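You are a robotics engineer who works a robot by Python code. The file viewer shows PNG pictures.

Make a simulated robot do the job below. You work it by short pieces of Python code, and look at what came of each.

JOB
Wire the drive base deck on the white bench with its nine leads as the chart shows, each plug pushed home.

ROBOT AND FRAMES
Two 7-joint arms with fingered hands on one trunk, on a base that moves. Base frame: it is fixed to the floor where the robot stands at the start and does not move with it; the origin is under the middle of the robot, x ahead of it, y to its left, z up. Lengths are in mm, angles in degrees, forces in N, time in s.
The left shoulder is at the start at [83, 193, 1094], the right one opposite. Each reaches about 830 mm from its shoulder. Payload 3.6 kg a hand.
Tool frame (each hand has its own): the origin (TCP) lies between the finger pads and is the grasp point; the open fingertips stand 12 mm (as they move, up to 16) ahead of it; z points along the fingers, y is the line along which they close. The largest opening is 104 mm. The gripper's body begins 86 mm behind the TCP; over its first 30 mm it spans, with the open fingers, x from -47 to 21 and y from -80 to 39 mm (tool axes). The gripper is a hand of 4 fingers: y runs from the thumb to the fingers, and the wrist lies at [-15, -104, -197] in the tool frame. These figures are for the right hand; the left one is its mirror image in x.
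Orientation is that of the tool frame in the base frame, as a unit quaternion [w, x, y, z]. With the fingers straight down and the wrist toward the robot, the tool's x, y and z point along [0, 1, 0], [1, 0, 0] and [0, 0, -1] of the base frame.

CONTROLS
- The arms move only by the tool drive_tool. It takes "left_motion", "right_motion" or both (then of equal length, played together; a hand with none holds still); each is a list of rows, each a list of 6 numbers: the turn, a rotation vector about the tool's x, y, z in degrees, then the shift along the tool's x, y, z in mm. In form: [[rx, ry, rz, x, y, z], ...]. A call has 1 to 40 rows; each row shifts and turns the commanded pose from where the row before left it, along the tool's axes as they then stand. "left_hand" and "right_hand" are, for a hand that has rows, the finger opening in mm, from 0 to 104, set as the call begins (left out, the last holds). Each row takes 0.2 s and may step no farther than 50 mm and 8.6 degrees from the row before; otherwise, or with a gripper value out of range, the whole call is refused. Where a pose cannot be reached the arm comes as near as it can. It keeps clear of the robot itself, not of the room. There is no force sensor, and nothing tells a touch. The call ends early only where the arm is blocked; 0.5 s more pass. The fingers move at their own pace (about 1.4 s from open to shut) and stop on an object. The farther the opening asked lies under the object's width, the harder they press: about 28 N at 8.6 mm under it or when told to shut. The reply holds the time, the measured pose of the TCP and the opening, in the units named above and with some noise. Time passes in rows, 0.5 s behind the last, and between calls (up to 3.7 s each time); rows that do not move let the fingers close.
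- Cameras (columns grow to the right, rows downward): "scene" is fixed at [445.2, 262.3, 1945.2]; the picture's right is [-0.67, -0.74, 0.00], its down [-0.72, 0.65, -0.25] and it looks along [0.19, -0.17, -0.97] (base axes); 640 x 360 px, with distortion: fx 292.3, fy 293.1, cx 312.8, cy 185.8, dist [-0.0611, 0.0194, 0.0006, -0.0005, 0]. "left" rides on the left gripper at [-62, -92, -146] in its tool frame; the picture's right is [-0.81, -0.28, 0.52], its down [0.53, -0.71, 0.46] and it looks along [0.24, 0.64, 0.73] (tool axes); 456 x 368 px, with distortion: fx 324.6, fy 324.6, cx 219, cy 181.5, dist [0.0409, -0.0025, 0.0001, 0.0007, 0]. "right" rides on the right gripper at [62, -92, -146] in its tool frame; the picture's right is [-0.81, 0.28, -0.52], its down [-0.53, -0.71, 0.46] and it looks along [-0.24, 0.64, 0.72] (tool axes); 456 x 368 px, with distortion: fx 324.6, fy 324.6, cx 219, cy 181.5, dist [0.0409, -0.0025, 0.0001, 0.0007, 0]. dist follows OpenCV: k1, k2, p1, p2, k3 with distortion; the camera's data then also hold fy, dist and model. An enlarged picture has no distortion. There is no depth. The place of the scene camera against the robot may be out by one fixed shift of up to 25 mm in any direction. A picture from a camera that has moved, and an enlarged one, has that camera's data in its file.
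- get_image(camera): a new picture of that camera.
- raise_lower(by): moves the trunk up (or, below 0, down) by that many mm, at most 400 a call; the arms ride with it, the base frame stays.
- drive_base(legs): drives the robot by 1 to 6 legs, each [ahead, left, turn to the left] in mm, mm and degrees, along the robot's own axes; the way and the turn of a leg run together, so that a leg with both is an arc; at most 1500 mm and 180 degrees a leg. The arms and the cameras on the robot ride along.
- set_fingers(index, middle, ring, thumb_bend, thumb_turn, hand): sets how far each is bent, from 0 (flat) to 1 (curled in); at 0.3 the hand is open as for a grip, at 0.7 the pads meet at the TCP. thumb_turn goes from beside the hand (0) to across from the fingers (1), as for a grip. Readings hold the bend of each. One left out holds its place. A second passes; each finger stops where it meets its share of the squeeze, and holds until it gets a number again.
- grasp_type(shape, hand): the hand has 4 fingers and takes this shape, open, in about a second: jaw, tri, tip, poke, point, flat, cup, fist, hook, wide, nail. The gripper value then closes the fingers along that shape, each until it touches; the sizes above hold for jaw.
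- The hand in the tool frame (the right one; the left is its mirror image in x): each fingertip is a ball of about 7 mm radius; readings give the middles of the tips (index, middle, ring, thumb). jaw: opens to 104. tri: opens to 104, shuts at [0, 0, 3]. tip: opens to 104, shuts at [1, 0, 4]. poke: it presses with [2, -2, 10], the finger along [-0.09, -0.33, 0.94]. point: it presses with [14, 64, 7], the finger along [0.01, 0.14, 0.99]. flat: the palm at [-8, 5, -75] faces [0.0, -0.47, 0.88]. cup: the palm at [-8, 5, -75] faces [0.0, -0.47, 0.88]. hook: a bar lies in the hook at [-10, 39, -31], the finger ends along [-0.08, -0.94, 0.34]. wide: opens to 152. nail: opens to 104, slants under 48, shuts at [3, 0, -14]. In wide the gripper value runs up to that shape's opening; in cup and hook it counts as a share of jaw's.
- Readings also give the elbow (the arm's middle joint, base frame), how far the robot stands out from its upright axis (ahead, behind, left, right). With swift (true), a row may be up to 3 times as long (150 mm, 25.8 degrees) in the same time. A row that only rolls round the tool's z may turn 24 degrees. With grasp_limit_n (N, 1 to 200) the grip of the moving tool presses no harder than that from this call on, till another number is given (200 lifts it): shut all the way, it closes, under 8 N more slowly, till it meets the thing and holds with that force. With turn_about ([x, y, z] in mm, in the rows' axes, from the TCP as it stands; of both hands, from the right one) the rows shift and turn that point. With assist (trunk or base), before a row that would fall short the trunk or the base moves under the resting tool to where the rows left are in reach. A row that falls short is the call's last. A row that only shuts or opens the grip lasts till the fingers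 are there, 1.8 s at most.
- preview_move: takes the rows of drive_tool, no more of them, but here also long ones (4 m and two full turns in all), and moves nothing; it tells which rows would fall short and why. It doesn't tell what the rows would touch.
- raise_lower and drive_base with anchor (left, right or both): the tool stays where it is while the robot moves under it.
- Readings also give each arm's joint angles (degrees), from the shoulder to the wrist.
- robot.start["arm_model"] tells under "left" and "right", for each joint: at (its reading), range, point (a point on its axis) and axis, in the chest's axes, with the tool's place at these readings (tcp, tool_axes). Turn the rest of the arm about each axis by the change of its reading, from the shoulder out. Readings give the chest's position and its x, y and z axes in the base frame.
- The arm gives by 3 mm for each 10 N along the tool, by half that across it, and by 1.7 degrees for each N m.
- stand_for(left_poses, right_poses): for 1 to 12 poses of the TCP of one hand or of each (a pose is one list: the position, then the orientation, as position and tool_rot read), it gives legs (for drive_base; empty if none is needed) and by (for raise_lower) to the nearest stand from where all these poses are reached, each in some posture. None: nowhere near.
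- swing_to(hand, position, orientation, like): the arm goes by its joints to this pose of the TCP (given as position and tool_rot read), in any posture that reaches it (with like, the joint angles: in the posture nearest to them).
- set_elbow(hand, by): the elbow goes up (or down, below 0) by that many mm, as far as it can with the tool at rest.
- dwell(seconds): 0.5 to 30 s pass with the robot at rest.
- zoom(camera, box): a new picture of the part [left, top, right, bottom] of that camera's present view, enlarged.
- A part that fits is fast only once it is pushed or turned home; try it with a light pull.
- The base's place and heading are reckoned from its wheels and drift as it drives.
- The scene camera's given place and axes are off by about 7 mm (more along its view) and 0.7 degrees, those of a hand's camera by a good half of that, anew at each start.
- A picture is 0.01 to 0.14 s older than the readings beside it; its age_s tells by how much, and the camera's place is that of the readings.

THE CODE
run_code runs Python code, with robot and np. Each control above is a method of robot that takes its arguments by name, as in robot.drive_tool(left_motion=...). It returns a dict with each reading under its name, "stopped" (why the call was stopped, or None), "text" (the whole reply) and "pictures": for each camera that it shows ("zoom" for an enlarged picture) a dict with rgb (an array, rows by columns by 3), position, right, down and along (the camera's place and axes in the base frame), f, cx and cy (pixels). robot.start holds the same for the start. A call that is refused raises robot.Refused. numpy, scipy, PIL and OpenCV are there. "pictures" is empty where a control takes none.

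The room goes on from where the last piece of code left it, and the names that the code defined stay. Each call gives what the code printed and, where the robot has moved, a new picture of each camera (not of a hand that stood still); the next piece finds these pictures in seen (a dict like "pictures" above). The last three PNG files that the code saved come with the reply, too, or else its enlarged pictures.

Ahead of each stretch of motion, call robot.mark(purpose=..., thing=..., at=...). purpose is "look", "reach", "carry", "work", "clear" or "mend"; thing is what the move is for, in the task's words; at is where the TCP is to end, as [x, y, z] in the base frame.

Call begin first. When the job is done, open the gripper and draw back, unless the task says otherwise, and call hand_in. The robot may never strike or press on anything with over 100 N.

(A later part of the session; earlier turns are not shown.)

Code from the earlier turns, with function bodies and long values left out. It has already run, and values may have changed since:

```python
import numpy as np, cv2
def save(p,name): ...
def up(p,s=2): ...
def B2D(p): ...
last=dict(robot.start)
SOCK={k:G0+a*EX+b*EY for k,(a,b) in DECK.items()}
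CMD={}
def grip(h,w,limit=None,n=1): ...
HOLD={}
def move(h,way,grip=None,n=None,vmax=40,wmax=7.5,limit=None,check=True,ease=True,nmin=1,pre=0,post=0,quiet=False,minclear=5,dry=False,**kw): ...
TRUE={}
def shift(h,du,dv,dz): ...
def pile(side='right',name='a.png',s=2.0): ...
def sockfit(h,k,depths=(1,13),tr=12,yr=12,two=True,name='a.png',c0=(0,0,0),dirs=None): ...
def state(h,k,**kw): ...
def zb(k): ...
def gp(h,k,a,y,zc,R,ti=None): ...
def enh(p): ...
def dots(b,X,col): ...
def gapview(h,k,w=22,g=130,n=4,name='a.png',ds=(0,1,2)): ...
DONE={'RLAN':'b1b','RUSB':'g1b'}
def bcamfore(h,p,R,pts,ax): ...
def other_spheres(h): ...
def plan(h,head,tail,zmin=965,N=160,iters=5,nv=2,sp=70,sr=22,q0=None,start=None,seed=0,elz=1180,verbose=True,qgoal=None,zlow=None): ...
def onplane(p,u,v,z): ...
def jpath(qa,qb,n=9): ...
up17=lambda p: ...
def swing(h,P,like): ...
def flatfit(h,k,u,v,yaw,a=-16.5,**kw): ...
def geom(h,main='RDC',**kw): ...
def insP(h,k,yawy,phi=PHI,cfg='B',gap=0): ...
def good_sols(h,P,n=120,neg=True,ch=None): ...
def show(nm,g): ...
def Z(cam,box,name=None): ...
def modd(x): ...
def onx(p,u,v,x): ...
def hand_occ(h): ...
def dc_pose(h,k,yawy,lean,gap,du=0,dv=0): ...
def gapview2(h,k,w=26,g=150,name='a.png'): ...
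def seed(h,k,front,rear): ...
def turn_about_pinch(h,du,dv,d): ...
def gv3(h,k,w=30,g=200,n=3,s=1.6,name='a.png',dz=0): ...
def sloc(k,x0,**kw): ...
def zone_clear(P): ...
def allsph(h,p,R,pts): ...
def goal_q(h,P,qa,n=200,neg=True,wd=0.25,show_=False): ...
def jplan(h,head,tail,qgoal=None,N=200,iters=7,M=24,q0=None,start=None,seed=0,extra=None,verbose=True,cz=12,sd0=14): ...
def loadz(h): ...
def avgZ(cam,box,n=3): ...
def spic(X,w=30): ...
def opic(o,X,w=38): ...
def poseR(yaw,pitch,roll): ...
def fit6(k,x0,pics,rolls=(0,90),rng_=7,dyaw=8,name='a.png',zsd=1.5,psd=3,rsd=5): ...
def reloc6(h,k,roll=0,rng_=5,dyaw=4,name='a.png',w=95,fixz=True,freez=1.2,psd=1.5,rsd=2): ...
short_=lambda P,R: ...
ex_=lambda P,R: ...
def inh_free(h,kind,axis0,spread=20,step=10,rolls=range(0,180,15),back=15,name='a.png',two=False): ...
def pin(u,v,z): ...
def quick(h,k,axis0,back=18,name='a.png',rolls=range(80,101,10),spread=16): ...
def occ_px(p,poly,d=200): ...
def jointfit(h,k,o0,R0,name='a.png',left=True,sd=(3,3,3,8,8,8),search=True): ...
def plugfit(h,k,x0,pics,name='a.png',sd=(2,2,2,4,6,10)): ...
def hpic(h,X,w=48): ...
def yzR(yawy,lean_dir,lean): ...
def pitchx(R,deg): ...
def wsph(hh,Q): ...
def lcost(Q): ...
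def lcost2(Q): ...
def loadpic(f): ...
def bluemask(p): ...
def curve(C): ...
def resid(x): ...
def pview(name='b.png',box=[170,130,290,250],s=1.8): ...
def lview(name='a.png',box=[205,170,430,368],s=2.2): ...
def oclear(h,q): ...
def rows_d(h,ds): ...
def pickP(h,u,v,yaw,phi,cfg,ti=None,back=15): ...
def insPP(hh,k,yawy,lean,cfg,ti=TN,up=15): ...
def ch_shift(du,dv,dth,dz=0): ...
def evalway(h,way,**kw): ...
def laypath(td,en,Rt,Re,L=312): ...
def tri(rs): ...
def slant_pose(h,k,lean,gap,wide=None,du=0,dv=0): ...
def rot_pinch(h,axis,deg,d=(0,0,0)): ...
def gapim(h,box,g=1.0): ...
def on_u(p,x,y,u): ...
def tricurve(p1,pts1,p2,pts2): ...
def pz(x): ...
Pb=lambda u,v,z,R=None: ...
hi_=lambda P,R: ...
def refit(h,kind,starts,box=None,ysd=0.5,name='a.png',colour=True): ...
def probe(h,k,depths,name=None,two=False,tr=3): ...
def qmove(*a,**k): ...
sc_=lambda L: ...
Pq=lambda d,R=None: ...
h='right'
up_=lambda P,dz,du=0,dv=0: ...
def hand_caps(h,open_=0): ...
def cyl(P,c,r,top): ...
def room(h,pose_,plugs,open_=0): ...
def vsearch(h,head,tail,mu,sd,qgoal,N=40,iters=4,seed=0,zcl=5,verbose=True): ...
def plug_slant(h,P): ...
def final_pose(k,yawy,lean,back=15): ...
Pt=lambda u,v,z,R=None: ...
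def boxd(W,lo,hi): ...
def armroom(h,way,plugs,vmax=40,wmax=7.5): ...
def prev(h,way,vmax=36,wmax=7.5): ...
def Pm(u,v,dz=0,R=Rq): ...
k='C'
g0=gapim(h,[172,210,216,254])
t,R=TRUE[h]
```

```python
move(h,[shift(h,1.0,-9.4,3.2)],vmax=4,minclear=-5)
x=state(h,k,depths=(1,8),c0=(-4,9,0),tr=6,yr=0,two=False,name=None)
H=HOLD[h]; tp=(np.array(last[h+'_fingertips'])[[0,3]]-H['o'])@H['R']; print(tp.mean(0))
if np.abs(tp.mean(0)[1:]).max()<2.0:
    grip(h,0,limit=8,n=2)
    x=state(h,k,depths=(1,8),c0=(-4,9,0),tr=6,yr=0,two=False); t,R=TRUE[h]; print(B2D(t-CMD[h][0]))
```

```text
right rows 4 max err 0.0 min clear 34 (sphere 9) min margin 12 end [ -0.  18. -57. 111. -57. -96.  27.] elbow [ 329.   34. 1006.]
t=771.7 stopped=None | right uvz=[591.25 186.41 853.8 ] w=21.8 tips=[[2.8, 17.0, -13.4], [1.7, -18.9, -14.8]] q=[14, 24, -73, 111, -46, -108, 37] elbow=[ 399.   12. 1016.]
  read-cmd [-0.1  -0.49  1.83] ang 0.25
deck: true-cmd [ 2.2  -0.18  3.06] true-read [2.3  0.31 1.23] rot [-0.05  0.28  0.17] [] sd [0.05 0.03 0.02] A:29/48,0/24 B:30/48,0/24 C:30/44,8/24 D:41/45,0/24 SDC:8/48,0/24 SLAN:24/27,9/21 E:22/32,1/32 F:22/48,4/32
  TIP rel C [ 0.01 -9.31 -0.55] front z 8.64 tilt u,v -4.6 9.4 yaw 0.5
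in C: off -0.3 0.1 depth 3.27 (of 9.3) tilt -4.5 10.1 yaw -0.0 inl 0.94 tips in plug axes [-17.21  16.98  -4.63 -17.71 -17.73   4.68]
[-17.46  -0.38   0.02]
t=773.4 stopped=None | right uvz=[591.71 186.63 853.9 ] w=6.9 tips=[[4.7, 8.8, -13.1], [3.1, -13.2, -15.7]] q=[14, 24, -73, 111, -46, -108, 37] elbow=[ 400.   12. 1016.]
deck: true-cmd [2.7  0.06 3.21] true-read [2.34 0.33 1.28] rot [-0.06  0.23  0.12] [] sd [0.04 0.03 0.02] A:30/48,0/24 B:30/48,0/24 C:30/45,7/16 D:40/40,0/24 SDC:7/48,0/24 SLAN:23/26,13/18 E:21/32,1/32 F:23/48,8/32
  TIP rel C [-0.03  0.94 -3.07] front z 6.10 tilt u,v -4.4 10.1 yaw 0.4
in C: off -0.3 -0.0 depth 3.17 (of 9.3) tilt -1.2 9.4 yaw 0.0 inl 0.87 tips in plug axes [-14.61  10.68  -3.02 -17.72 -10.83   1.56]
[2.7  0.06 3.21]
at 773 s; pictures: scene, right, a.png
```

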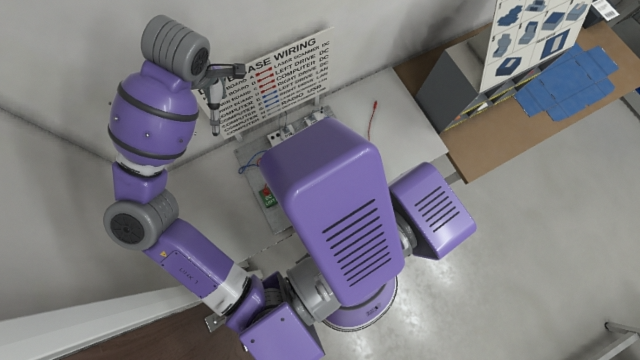

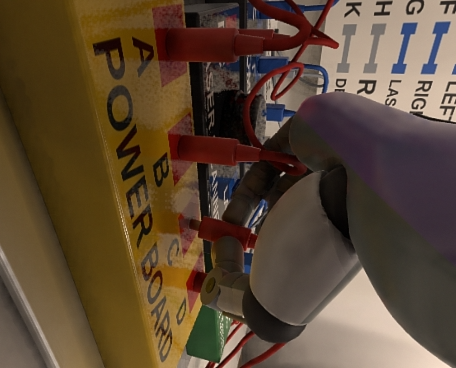

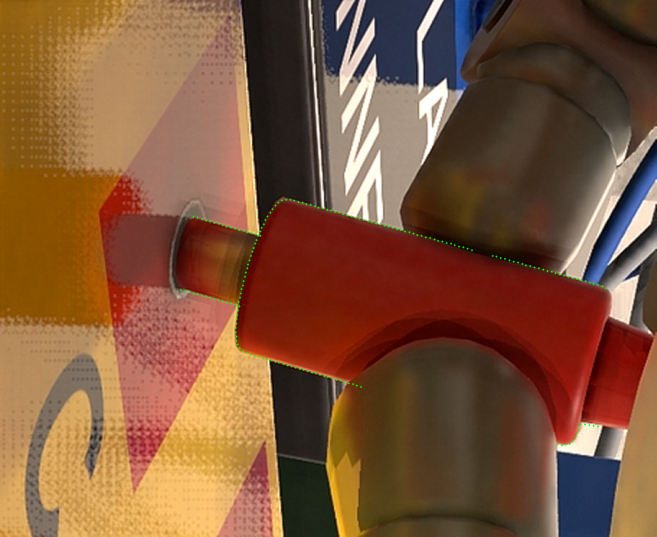

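```python
robot.mark(purpose='work',thing='red DC lead plug into socket C',at=shift(h,-2,3,-12)[0].round().tolist())
move(h,[shift(h,-0.6,3.8,-2.2)],vmax=1.6,ease=False,minclear=-5,limit=10)
x=state(h,k,depths=(2,8),c0=(0,0,0),tr=6,yr=0,two=False); t,R=TRUE[h]; print(B2D(t-CMD[h][0]))
```

```text
right rows 3 max err 0.0 min clear 34 (sphere 9) min margin 12 end [  2.  18. -60. 110. -56. -98.  29.] elbow [ 340.   33. 1006.]
t=774.5 stopped=None | right uvz=[592.53 191.07 853.1 ] w=6.7 tips=[[5.7, 10.0, -13.6], [1.5, -11.7, -16.0]] q=[15, 23, -75, 110, -45, -109, 38] elbow=[ 406.   17. 1018.]
  read-cmd [1.78 0.37 3.33] ang 0.51
deck: true-cmd [3.2  0.03 4.38] true-read [ 1.42 -0.35  1.05] rot [-0.15  0.22  0.25] [] sd [0.05 0.03 0.02] A:29/48,0/24 B:29/48,0/24 C:29/42,3/11 D:42/43,0/24 SDC:11/48,0/24 E:24/35,1/32 F:18/48,2/32
  TIP rel C [-0.36  4.3  -4.16] front z 5.06 tilt u,v -1.0 9.4 yaw 0.0
in C: off 0.0 0.2 depth 4.05 (of 9.3) tilt -2.0 0.6 yaw 0.0 inl 0.82 tips in plug axes [-14.38  10.93  -4.72 -18.31  -9.92   1.93]
[3.2  0.03 4.38]
at 775 s; pictures: scene, right, a.png
```

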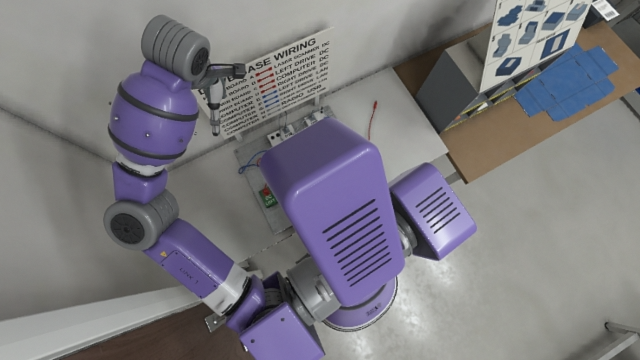

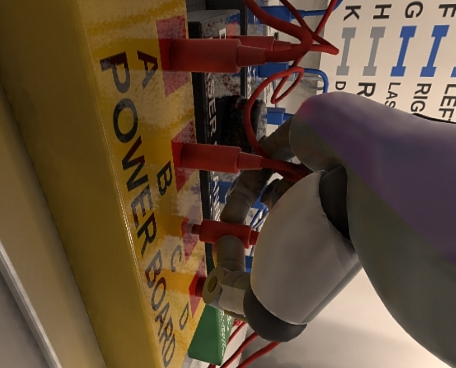

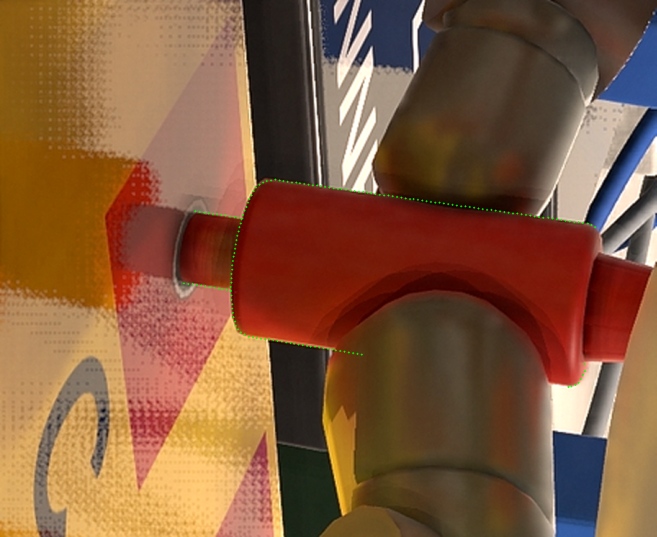

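```python
move(h,[shift(h,-1.6,-0.3,-5.5)],vmax=1.8,ease=False,minclear=-5,limit=200,pre=1)
x=state(h,k,depths=(4,9.6),c0=(0,0,0),tr=6,yr=0,two=False); t,R=TRUE[h]; print(B2D(t-CMD[h][0]))
```

```text
right rows 4 max err 0.0 min clear 29 (sphere 9) min margin 12 end [  0.  17. -58. 109. -57. -96.  29.] elbow [ 332.   36. 1005.]
t=775.7 stopped=None | right uvz=[591.24 191.67 848.2 ] w=5.5 tips=[[4.1, 10.0, -12.8], [1.4, -10.9, -15.6]] q=[15, 23, -75, 110, -45, -108, 39] elbow=[ 407.   16. 1013.]
  read-cmd [2.09 1.27 3.93] ang 0.36
deck: true-cmd [4.5  0.46 4.73] true-read [ 2.41 -0.81  0.8 ] rot [0.05 0.12 0.17] [] sd [0.05 0.03 0.02] A:29/48,0/24 B:30/48,0/24 C:26/40 D:29/29 SDC:7/48,0/24 E:19/35,0/32 F:17/48,0/32
  TIP rel C [-0.4   0.34 -9.19] front z 0.15 tilt u,v -1.9 0.6 yaw 0.0
in C: off 0.3 0.1 depth 8.03 (of 9.3) tilt -2.7 0.8 yaw 0.0 inl 0.84 tips in plug axes [-14.1   10.79  -3.34 -16.87  -9.63   1.88]
[4.5  0.46 4.73]
at 776 s; pictures: scene, right, a.png
```

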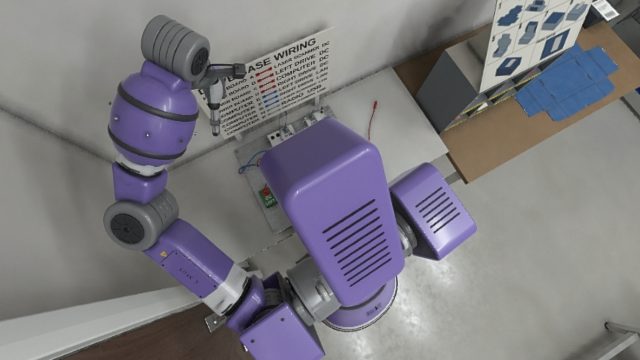

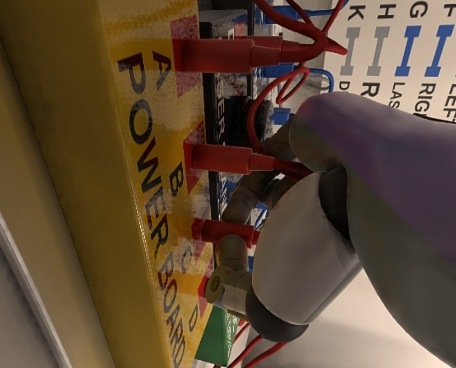

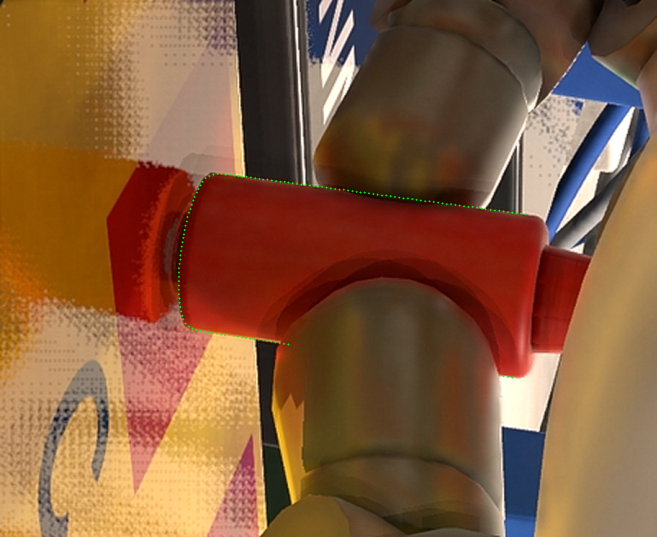

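```python
move(h,[shift(h,-1.4,-0.1,-6.0)],vmax=1.6,ease=False,minclear=-5)
x=probe(h,k,(8,9.9),tr=3); g0=gapim(h,[172,210,216,254])
move(h,[shift(h,2.4,0.6,9.0)],vmax=3.2,ease=False,minclear=-5); x=probe(h,k,(7.6,9.9),tr=0); g2=gapim(h,[172,210,216,254])
save(np.hstack([g0,g2]),'a.png')
```

```text
right rows 4 max err 0.0 min clear 23 (sphere 9) min margin 12 end [  1.  18. -59. 108. -57. -96.  30.] elbow [ 334.   35. 1005.]
t=777.0 stopped=None | right uvz=[590.74 191.23 845.5 ] w=5.8 tips=[[3.2, 10.3, -12.5], [-0.5, -10.0, -16.8]] q=[16, 23, -77, 109, -44, -109, 41] elbow=[ 410.   15. 1017.]
  read-cmd [2.99 0.93 7.23] ang 0.98
   cmd z 838.3 true-cmd [4.73 0.95 8.  ] depth 8.79 tilt 0.9 -1.5 yaw 0.0 tips a [-12.2 -17.6]
right rows 3 max err 0.0 min clear 26 (sphere 9) min margin 11 end [  3.  19. -61. 110. -55. -99.  30.] elbow [ 346.   31. 1006.]
t=777.9 stopped=None | right uvz=[593.02 190.37 847.5 ] w=4.8 tips=[[3.4, 9.6, -12.7], [2.7, -11.2, -15.5]] q=[15, 23, -75, 110, -45, -109, 39] elbow=[ 406.   13. 1016.]
  read-cmd [ 2.87 -0.53  0.23] ang 0.31
   cmd z 847.3 true-cmd [ 2.96 -0.46  0.96] depth 8.82 tilt -2.5 2.1 yaw 0.0 tips a [-14.5 -15.9]
at 778 s; pictures: scene, a.png
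```

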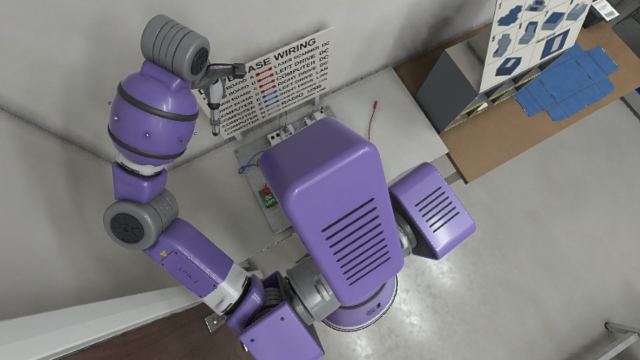

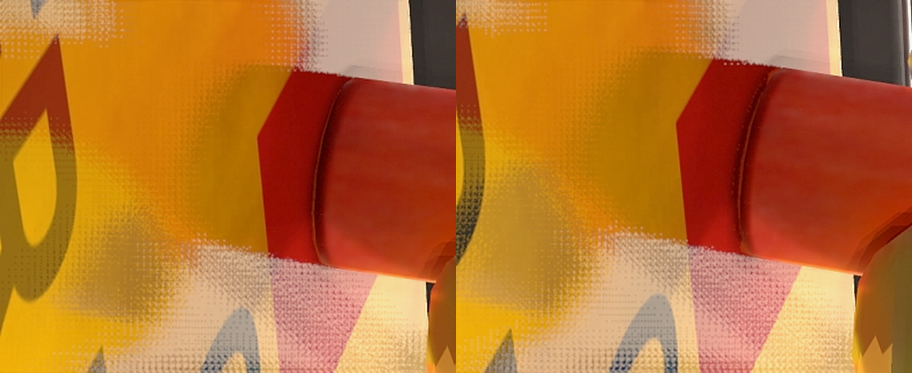

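```python
move(h,[shift(h,-2.0,-0.3,-8.6)],vmax=3.0,ease=False,minclear=-5); g1=gapim(h,[172,210,216,254])
robot.mark(purpose='clear',thing='red DC lead plug in socket C',at=shift(h,6,12,60)[0].round().tolist())
move(h,[shift(h,1.6,0.4,4.5)],vmax=5,grip=21,limit=10,post=3,minclear=-5)
DONE['C']='r1a'; g2=gapim(h,[172,210,216,254]); save(np.hstack([g0,g1,g2]),'a.png')
save(up({'rgb':gapim(h,[120,30,350,270])},2),'b.png')
T=pile('right','c.png',2.2)
```

```text
right rows 3 max err 0.0 min clear 23 (sphere 9) min margin 12 end [  2.  18. -61. 108. -56. -98.  31.] elbow [ 344.   31. 1006.]
t=778.8 stopped=None | right uvz=[590.47 191.06 844.8 ] w=5.8 tips=[[3.0, 10.0, -12.8], [0.6, -9.3, -17.2]] q=[15, 23, -75, 109, -45, -108, 40] elbow=[ 401.   17. 1014.]
  read-cmd [2.32 0.46 6.13] ang 0.78
right rows 1 max err 0.0 min clear 28 (sphere 9) min margin 12 end [   9.   21.  -68.  109.  -50. -103.   35.] elbow [ 374.   22. 1010.]
t=780.1 stopped=None | right uvz=[589.33 191.08 844.4 ] w=22.2 tips=[[2.3, 18.1, -14.4], [1.9, -19.0, -15.1]] q=[15, 23, -75, 109, -45, -108, 39] elbow=[ 402.   16. 1016.]
  read-cmd [-0.42  0.08  1.23] ang 0.21
at 780 s; pictures: scene, right, a.png, b.png, c.png
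```

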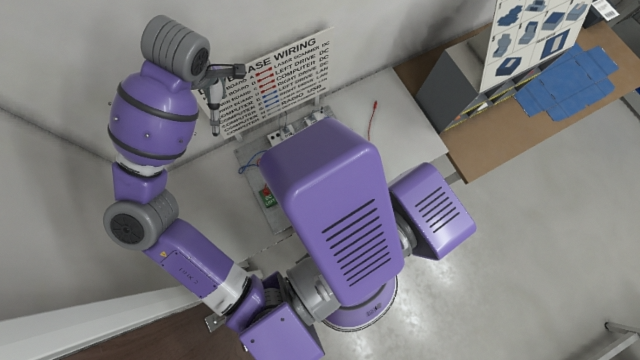

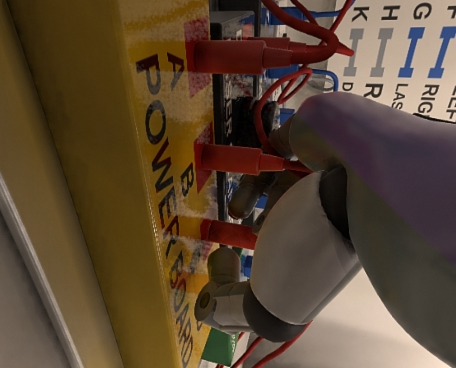

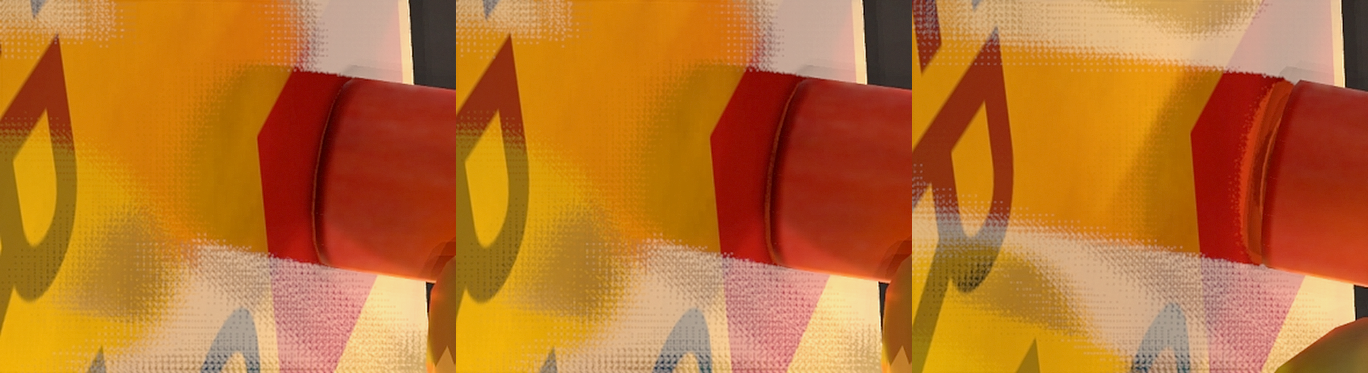

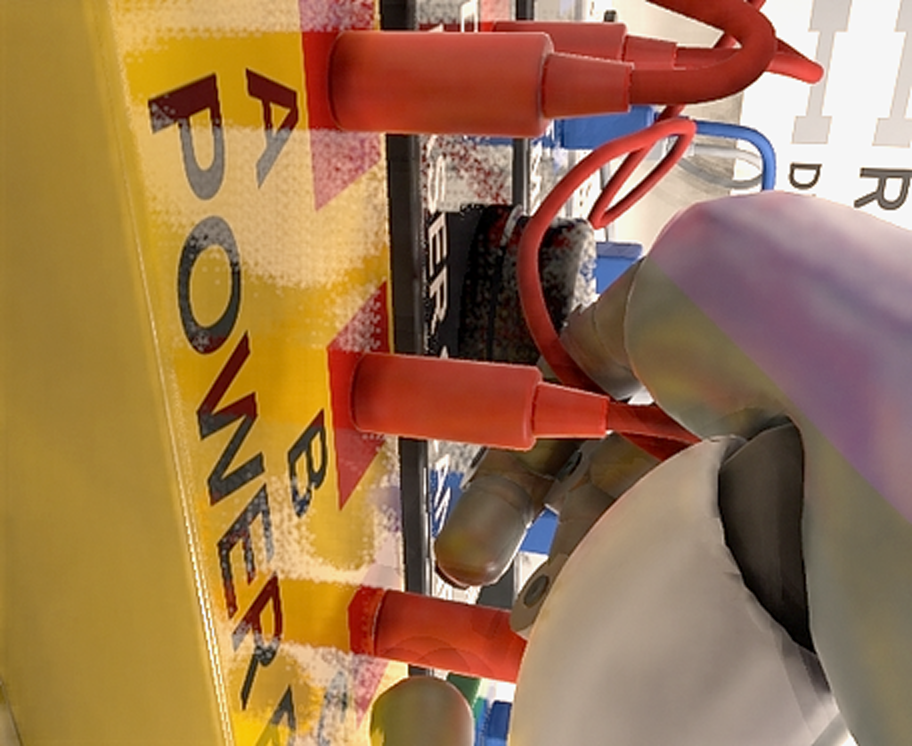

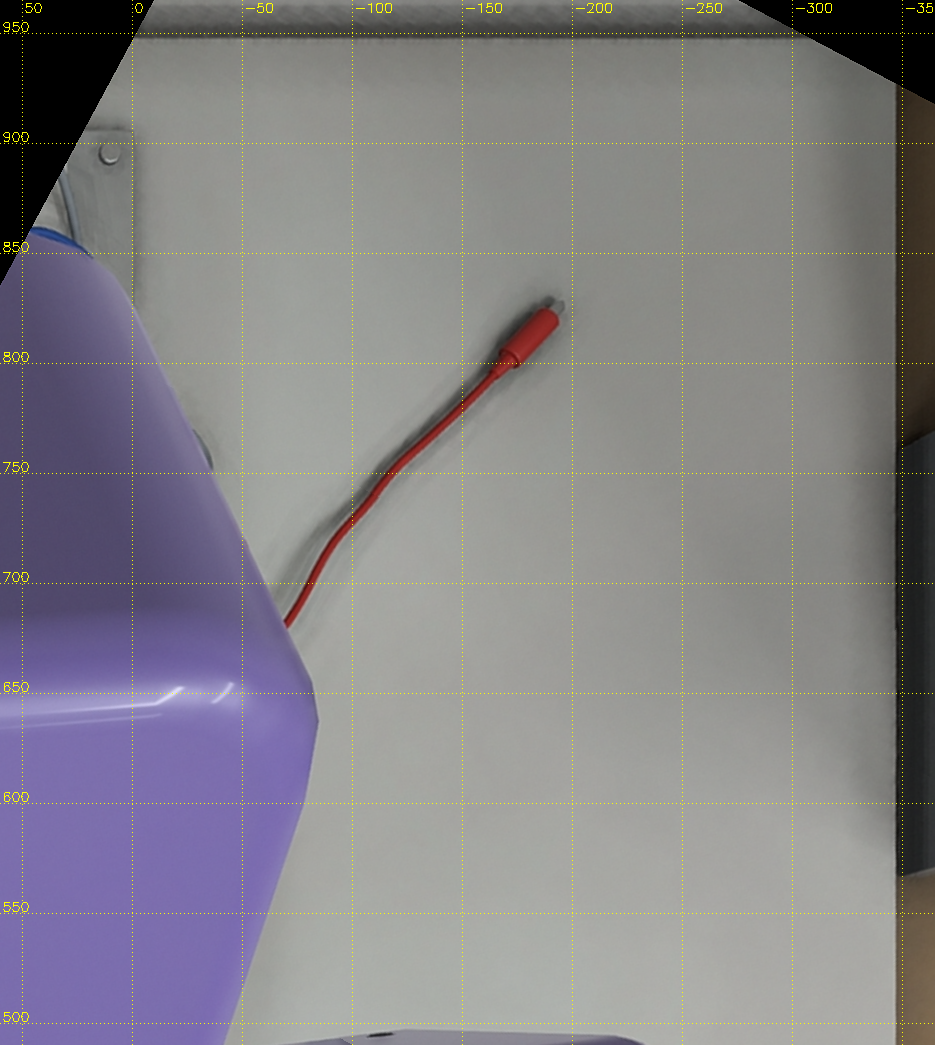

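```python
x=state(h,'C',depths=(7.5,9.9),c0=(0,3,0),tr=3,yr=0,two=False,name='a.png')
Hs=HOLD[h]; HOLD[h]=None
for kk,nm in(('B','b.png'),('A','c.png')): x=sockfit(h,kk,depths=(7.5,9.9),tr=3,yr=0,two=False,name=nm)
HOLD[h]=Hs
```

```text
deck: true-cmd [2.09 0.58 2.14] true-read [2.51 0.49 0.91] rot [0.03 0.05 0.17] [] sd [0.07 0.04 0.02] A:27/48,0/24 B:36/48,0/24 C:23/40 SDC:19/48,0/24 RLAN:14/28,15/32 E:6/36,2/32 F:16/48,1/32
  TIP rel C [ -1.43   1.48 -11.77] front z -2.43 tilt u,v -2.5 2.0 yaw 0.0
in C: off 0.1 0.0 depth 8.30 (of 9.3) tilt -5.3 6.0 yaw 0.0 inl 0.94 tips in plug axes [-13.44  16.27  -7.73 -11.64 -19.43   2.23]
in B: off -0.2 0.1 depth 8.98 (of 9.3) tilt -1.5 0.7 yaw -0.0 inl 0.83 tips in plug axes [-14.19  17.48  37.66 -13.85 -18.28  47.55]
in A: off -0.4 -0.1 depth 8.90 (of 9.3) tilt -0.8 0.3 yaw 0.0 inl 0.78 tips in plug axes [-13.83  17.9   81.5  -13.85 -17.86  91.39]
at 780 s; pictures: a.png, b.png, c.png
```

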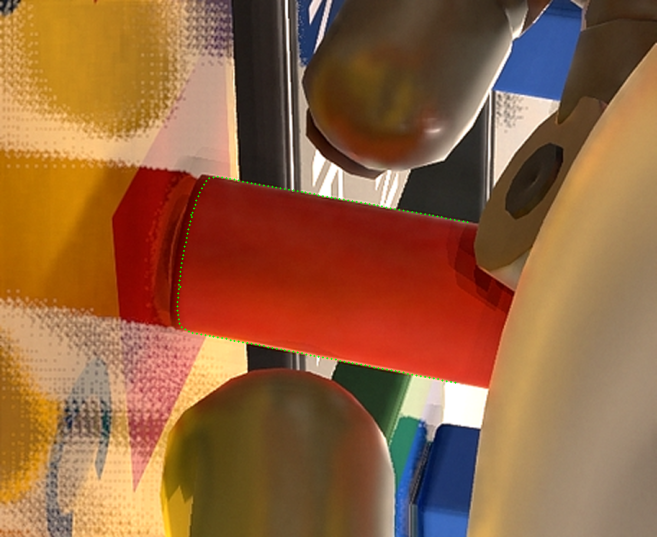

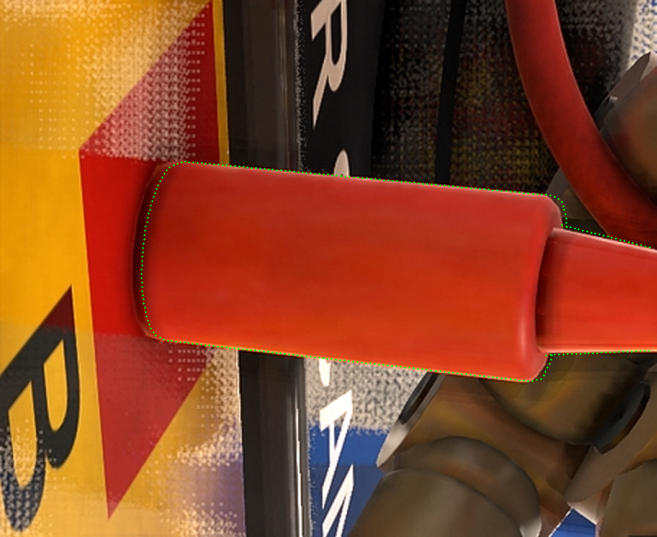

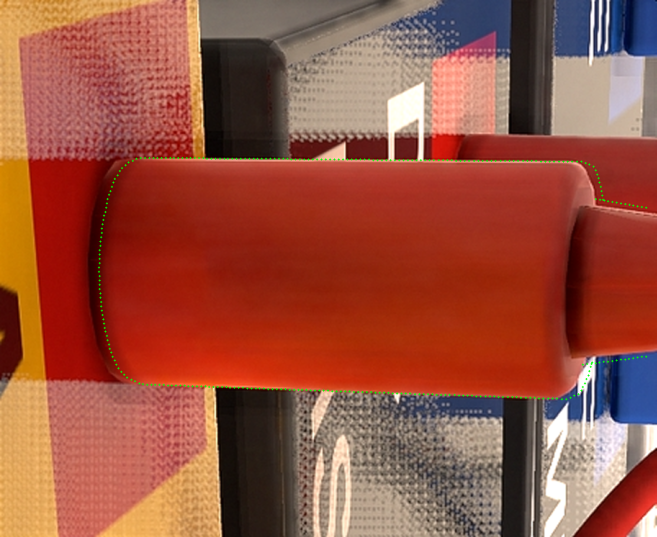

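```python
move(h,[shift(h,-0.8,4.0,2.5)],vmax=4,minclear=-5,post=1)
x=state(h,'C',depths=(7.5,9.9),c0=(0,3,0),tr=3,yr=0,two=False,name='a.png'); save(up({'rgb':gapim(h,[172,212,216,256])},2),'b.png')
```

```text
right rows 2 max err 0.0 min clear 29 (sphere 9) min margin 12 end [   5.   19.  -64.  109.  -54. -100.   32.] elbow [ 355.   31. 1006.]
t=781.0 stopped=None | right uvz=[589.74 196.35 846.  ] w=21.1 tips=[[2.3, 18.1, -14.4], [1.5, -17.6, -15.1]] q=[15, 22, -75, 109, -45, -109, 39] elbow=[ 405.   24. 1011.]
  read-cmd [0.79 1.35 0.33] ang 0.23
deck: true-cmd [1.96 1.04 1.41] true-read [ 1.17 -0.31  1.08] rot [-0.01  0.16  0.14] [] sd [0.08 0.04 0.03] A:29/48,0/24 B:39/48,0/24 C:25/41,2/13 SDC:21/48,1/24 E:23/48,3/32 F:17/48,0/32
  TIP rel C [-1.61  5.37 -6.41] front z 2.84 tilt u,v -5.4 6.0 yaw 0.3
in C: off 0.2 -0.0 depth 8.33 (of 9.3) tilt -4.7 5.3 yaw 0.0 inl 0.96 tips in plug axes [-14.65  15.26 -12.2  -13.59 -19.08  -2.45]
at 781 s; pictures: scene, right, a.png, b.png
```

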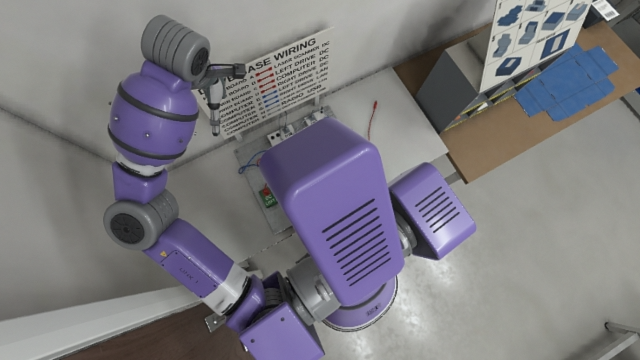

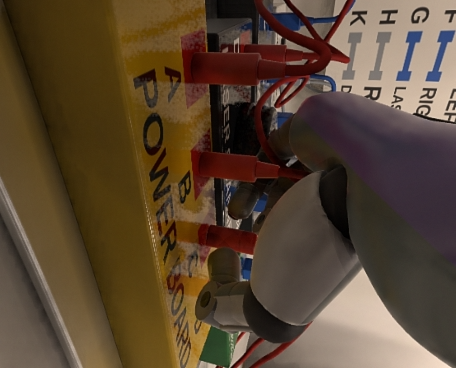

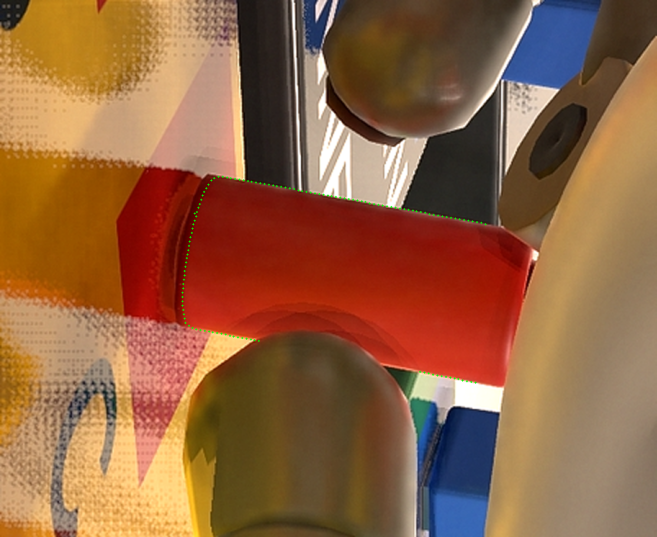

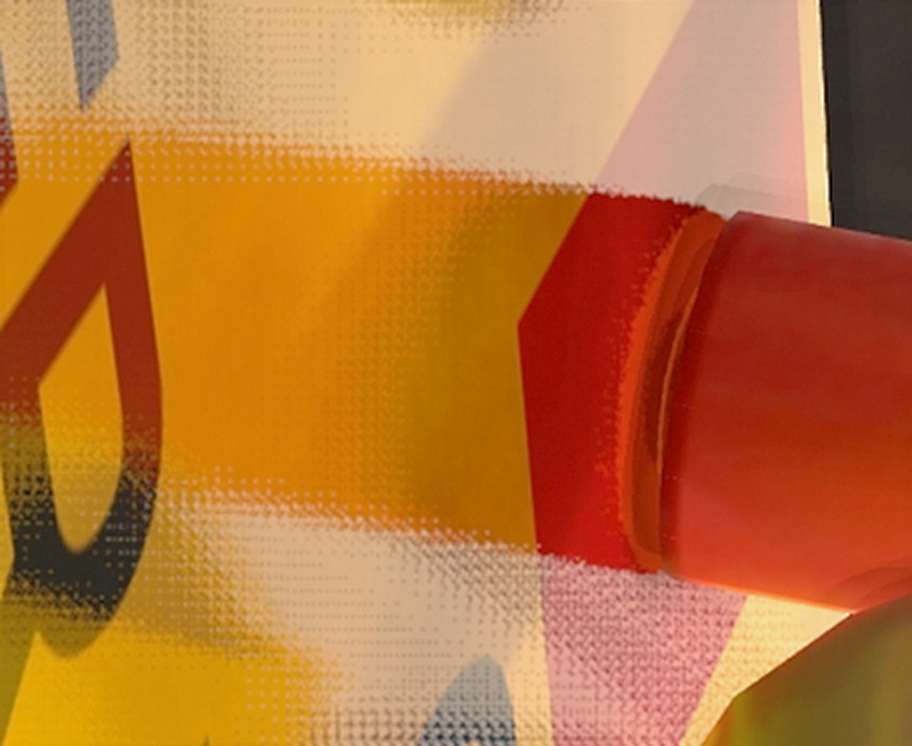

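```python
robot.mark(purpose='mend',thing='red DC lead plug in socket C (press home again)',at=shift(h,1.9,-6.3,5)[0].round().tolist())
move(h,[shift(h,0.8,-1.0,5),shift(h,1.7,-5.9,5.5)],vmax=4,minclear=-5)
x=state(h,'C',depths=(7.5,9.9),c0=(-3,3,0),tr=3,yr=0,two=False,name=None)
H=HOLD[h]; tp=(np.array(last[h+'_fingertips'])[[0,3]]-H['o'])@H['R']; print(tp.mean(0))
if np.abs(tp.mean(0)[1:]+[0.4,1.5]).max()<1.6:
    grip(h,0,limit=8,n=2)
    x=state(h,'C',depths=(7.5,9.9),c0=(-3,3,0),tr=6,yr=0,two=False); t,R=TRUE[h]; print(B2D(t-CMD[h][0]))
```

```text
right rows 4 max err 0.0 min clear 32 (sphere 9) min margin 12 end [  0.  17. -57. 111. -57. -96.  28.] elbow [ 330.   35. 1006.]
t=782.1 stopped=None | right uvz=[591.21 189.39 852.2 ] w=21.3 tips=[[2.6, 17.4, -14.0], [1.5, -17.6, -15.1]] q=[15, 24, -75, 111, -45, -109, 38] elbow=[ 403.   14. 1017.]
  read-cmd [0.56 0.29 1.03] ang 0.25
deck: true-cmd [2.53 0.55 2.06] true-read [1.97 0.25 1.03] rot [-0.06  0.22  0.14] [] sd [0.05 0.03 0.02] A:30/48,0/24 B:30/48,0/24 C:28/45,5/24 D:33/34,0/24 SDC:9/48,0/24 SLAN:21/22,5/11 E:21/34,1/32 F:19/48,2/32
  TIP rel C [ 1.83 -5.65 -2.12] front z 7.16 tilt u,v -4.6 5.3 yaw 0.3
in C: off -0.0 0.0 depth 8.39 (of 9.3) tilt -5.5 6.6 yaw -0.0 inl 0.84 tips in plug axes [-21.18  16.36  -6.52 -20.39 -17.37   2.91]
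[-20.78  -0.51  -1.8 ]
t=783.8 stopped=None | right uvz=[591.23 189.71 852.1 ] w=7.0 tips=[[3.1, 9.2, -13.4], [3.5, -12.0, -15.6]] q=[15, 24, -75, 111, -45, -109, 38] elbow=[ 403.   14. 1017.]
deck: true-cmd [2.48 0.77 1.95] true-read [1.9  0.16 1.02] rot [-0.01  0.06  0.01] [] sd [0.05 0.03 0.02] A:29/48,0/24 B:30/48,0/24 C:27/40,0/11 D:32/32,0/3 SDC:13/48,0/24 SLAN:19/24,3/15 E:22/35,1/32 F:20/48,4/32
  TIP rel C [-0.87  1.21 -8.42] front z 0.83 tilt u,v -5.4 6.6 yaw 0.3
in C: off 0.1 -0.2 depth 8.78 (of 9.3) tilt -3.4 8.3 yaw 0.0 inl 0.85 tips in plug axes [-19.65   9.25  -5.04 -19.92 -11.71  -1.2 ]
[2.48 0.77 1.95]
at 784 s; pictures: scene, right, a.png
```

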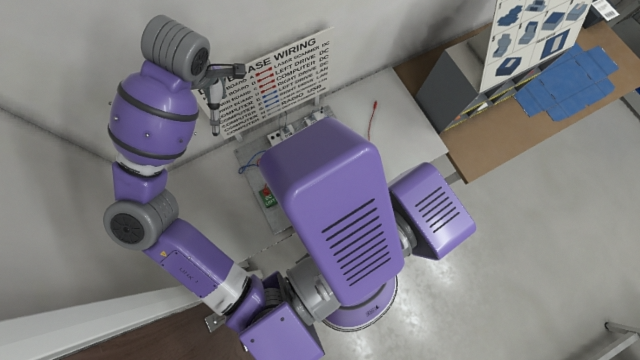

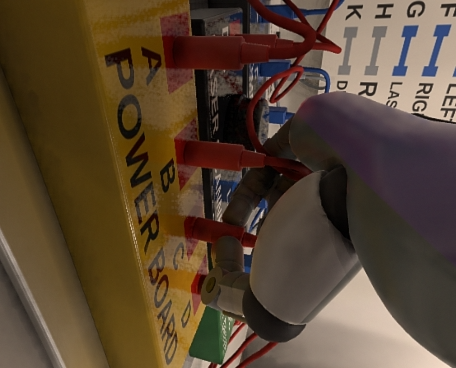

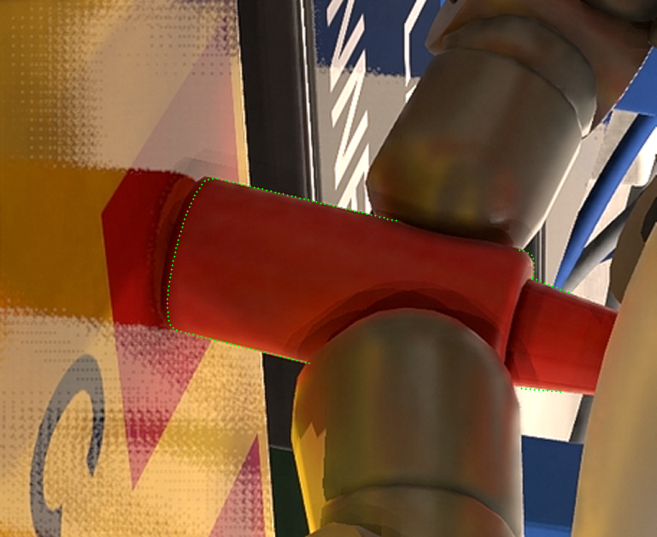

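```python
move(h,[shift(h,-1.3,2.8,-1.8)],vmax=1.6,ease=False,minclear=-5,limit=10)
x=state(h,'C',depths=(7.5,9.9),c0=(0,0,0),tr=6,yr=0,two=False); t,R=TRUE[h]; print(B2D(t-CMD[h][0]))
```

```text
right rows 3 max err 0.0 min clear 34 (sphere 9) min margin 12 end [  2.  18. -60. 110. -56. -98.  29.] elbow [ 340.   33. 1006.]
t=784.9 stopped=None | right uvz=[590.22 192.44 851.9 ] w=6.0 tips=[[3.3, 10.0, -12.5], [2.9, -12.0, -15.9]] q=[15, 23, -75, 110, -45, -109, 38] elbow=[ 404.   18. 1015.]
  read-cmd [0.87 0.54 2.53] ang 0.36
deck: true-cmd [2.87 0.32 3.3 ] true-read [ 2.   -0.22  0.77] rot [-0.03  0.22  0.14] [] sd [0.05 0.03 0.02] A:29/48,0/24 B:30/48,0/24 C:27/40 D:32/32 SDC:11/48,0/24 SLAN:13/20,1/2 E:25/38,1/32 F:17/48,1/32
  TIP rel C [-1.3   3.4  -9.13] front z 0.11 tilt u,v -3.2 8.3 yaw 0.1
in C: off 0.1 -0.0 depth 8.69 (of 9.3) tilt 0.7 0.8 yaw 0.0 inl 0.80 tips in plug axes [-18.15  10.67  -4.2  -20.75 -11.14  -0.53]
[2.87 0.32 3.3 ]
at 785 s; pictures: scene, a.png
```

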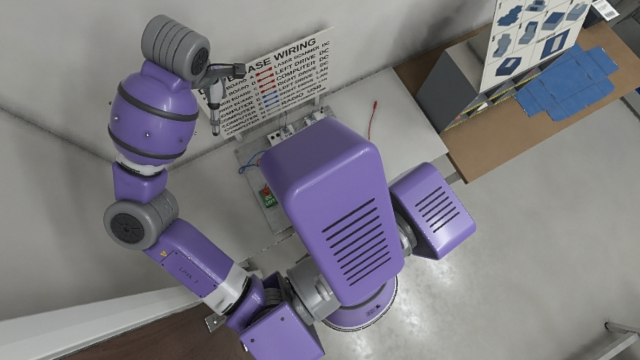

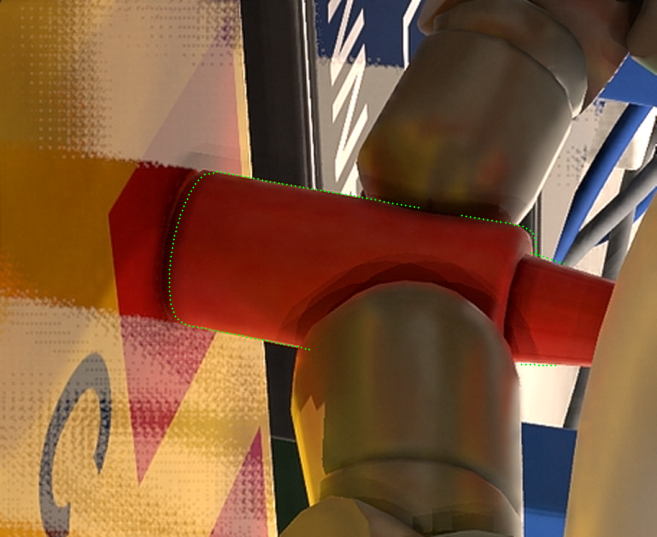

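```python
ga=gapim(h,[166,206,210,250])
move(h,[shift(h,-1.8,-0.3,-7.0)],vmax=1.6,ease=False,minclear=-5,limit=200,pre=1)
x=probe(h,'C',(8,9.9),tr=3,name='b.png'); gb=gapim(h,[166,206,210,250]); save(np.hstack([up({'rgb':ga},2),up({'rgb':gb},2)])[100:,200:1700],'a.png')
```

```text
right rows 5 max err 0.0 min clear 27 (sphere 9) min margin 12 end [ -2.  16. -56. 109. -59. -94.  28.] elbow [ 322.   41. 1005.]
t=786.2 stopped=None | right uvz=[591.02 192.96 850.1 ] w=5.5 tips=[[3.3, 10.0, -12.5], [0.6, -10.7, -16.4]] q=[15, 23, -75, 110, -46, -109, 39] elbow=[ 404.   17. 1018.]
  read-cmd [3.47 1.36 7.73] ang 0.63
   cmd z 842.4 true-cmd [4.62 0.89 8.37] depth 9.40 tilt -3.6 2.9 yaw 0.0 tips a [-17.6 -20.8]
at 786 s; pictures: scene, b.png, a.png
```

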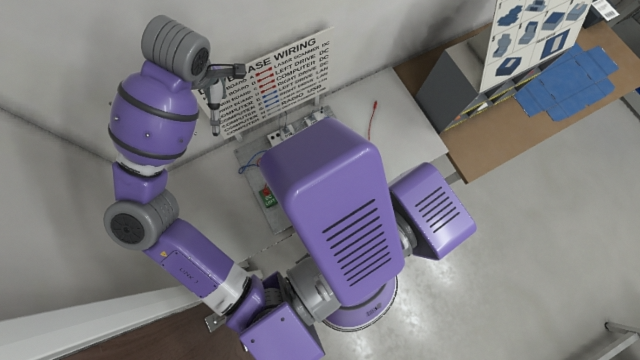

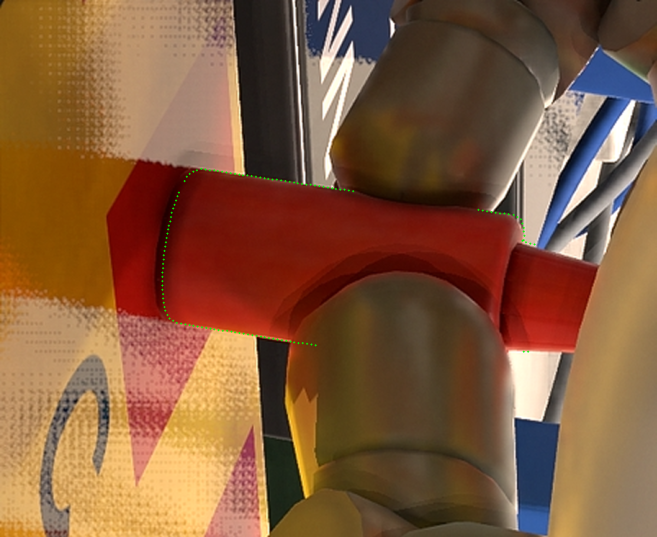

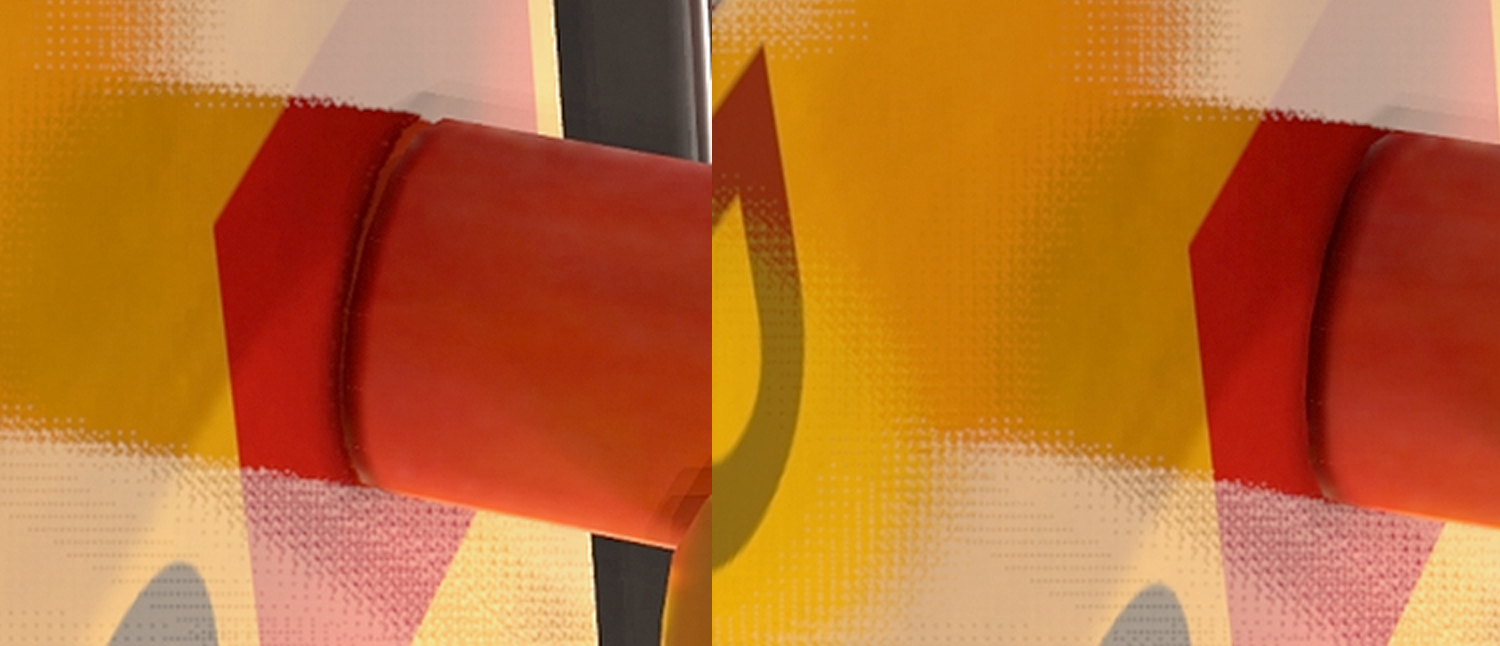

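```python
move(h,[shift(h,1.8,0.5,8.3)],vmax=3.2,ease=False,minclear=-5); x=probe(h,'C',(8,9.9),tr=0); gc=gapim(h,[166,206,210,250])
move(h,[shift(h,-1.6,0.0,-6.8)],vmax=3.5,ease=False,minclear=-5)
robot.mark(purpose='clear',thing='red DC lead plug in socket C',at=shift(h,6,12,60)[0].round().tolist())
move(h,[shift(h,1.2,1.2,4.0)],vmax=5,grip=21,limit=10,post=3,minclear=-5)
x=state(h,'C',depths=(7.5,9.9),c0=(0,0,0),tr=6,yr=0,two=False,name='b.png'); gd=gapim(h,[166,206,210,250]); save(np.hstack([gb,gc,gd]),'a.png')
```

```text
right rows 3 max err 0.0 min clear 30 (sphere 9) min margin 12 end [  2.  18. -60. 110. -56. -98.  29.] elbow [ 341.   33. 1006.]
t=787.0 stopped=None | right uvz=[590.68 193.08 850.6 ] w=4.0 tips=[[3.3, 10.0, -12.5], [1.6, -10.4, -14.4]] q=[15, 23, -74, 110, -45, -109, 38] elbow=[ 405.   19. 1018.]
  read-cmd [ 1.33  0.98 -0.07] ang 0.37
   cmd z 850.7 true-cmd [3.16 0.18 1.42] depth 9.37 tilt -3.8 3.4 yaw 0.0 tips a [-18.8 -20.2]
right rows 2 max err 0.0 min clear 28 (sphere 9) min margin 12 end [   4.   19.  -63.  109.  -54. -100.   32.] elbow [ 353.   29. 1007.]
t=787.7 stopped=None | right uvz=[590.65 193.59 850.8 ] w=4.4 tips=[[3.3, 10.0, -12.5], [0.9, -11.0, -16.3]] q=[15, 23, -74, 110, -46, -109, 39] elbow=[ 403.   20. 1013.]
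  read-cmd [2.9  1.49 6.93] ang 0.72
right rows 1 max err 0.0 min clear 32 (sphere 9) min margin 12 end [   8.   21.  -67.  110.  -51. -103.   34.] elbow [ 370.   25. 1009.]
t=788.7 stopped=None | right uvz=[590.79 194.65 849.4 ] w=21.9 tips=[[2.3, 18.4, -13.8], [3.1, -19.6, -14.2]] q=[15, 23, -74, 110, -46, -109, 38] elbow=[ 402.   19. 1015.]
  read-cmd [1.84 1.36 1.53] ang 0.23
deck: true-cmd [2.23 0.43 2.39] true-read [ 0.39 -0.93  0.86] rot [-0.01  0.13  0.16] [] sd [0.08 0.04 0.03] A:29/48,0/24 B:31/48,0/24 C:28/40 SDC:20/48,0/24 E:26/48,3/32 F:17/48,0/32
  TIP rel C [ -1.7    1.97 -11.17] front z -1.85 tilt u,v -3.7 3.3 yaw 0.2
in C: off 0.1 0.2 depth 9.37 (of 9.3) tilt -4.9 4.2 yaw -0.0 inl 0.94 tips in plug axes [-19.03  15.72  -9.27 -16.01 -20.89   0.49]
at 789 s; pictures: scene, right, b.png, a.png
```

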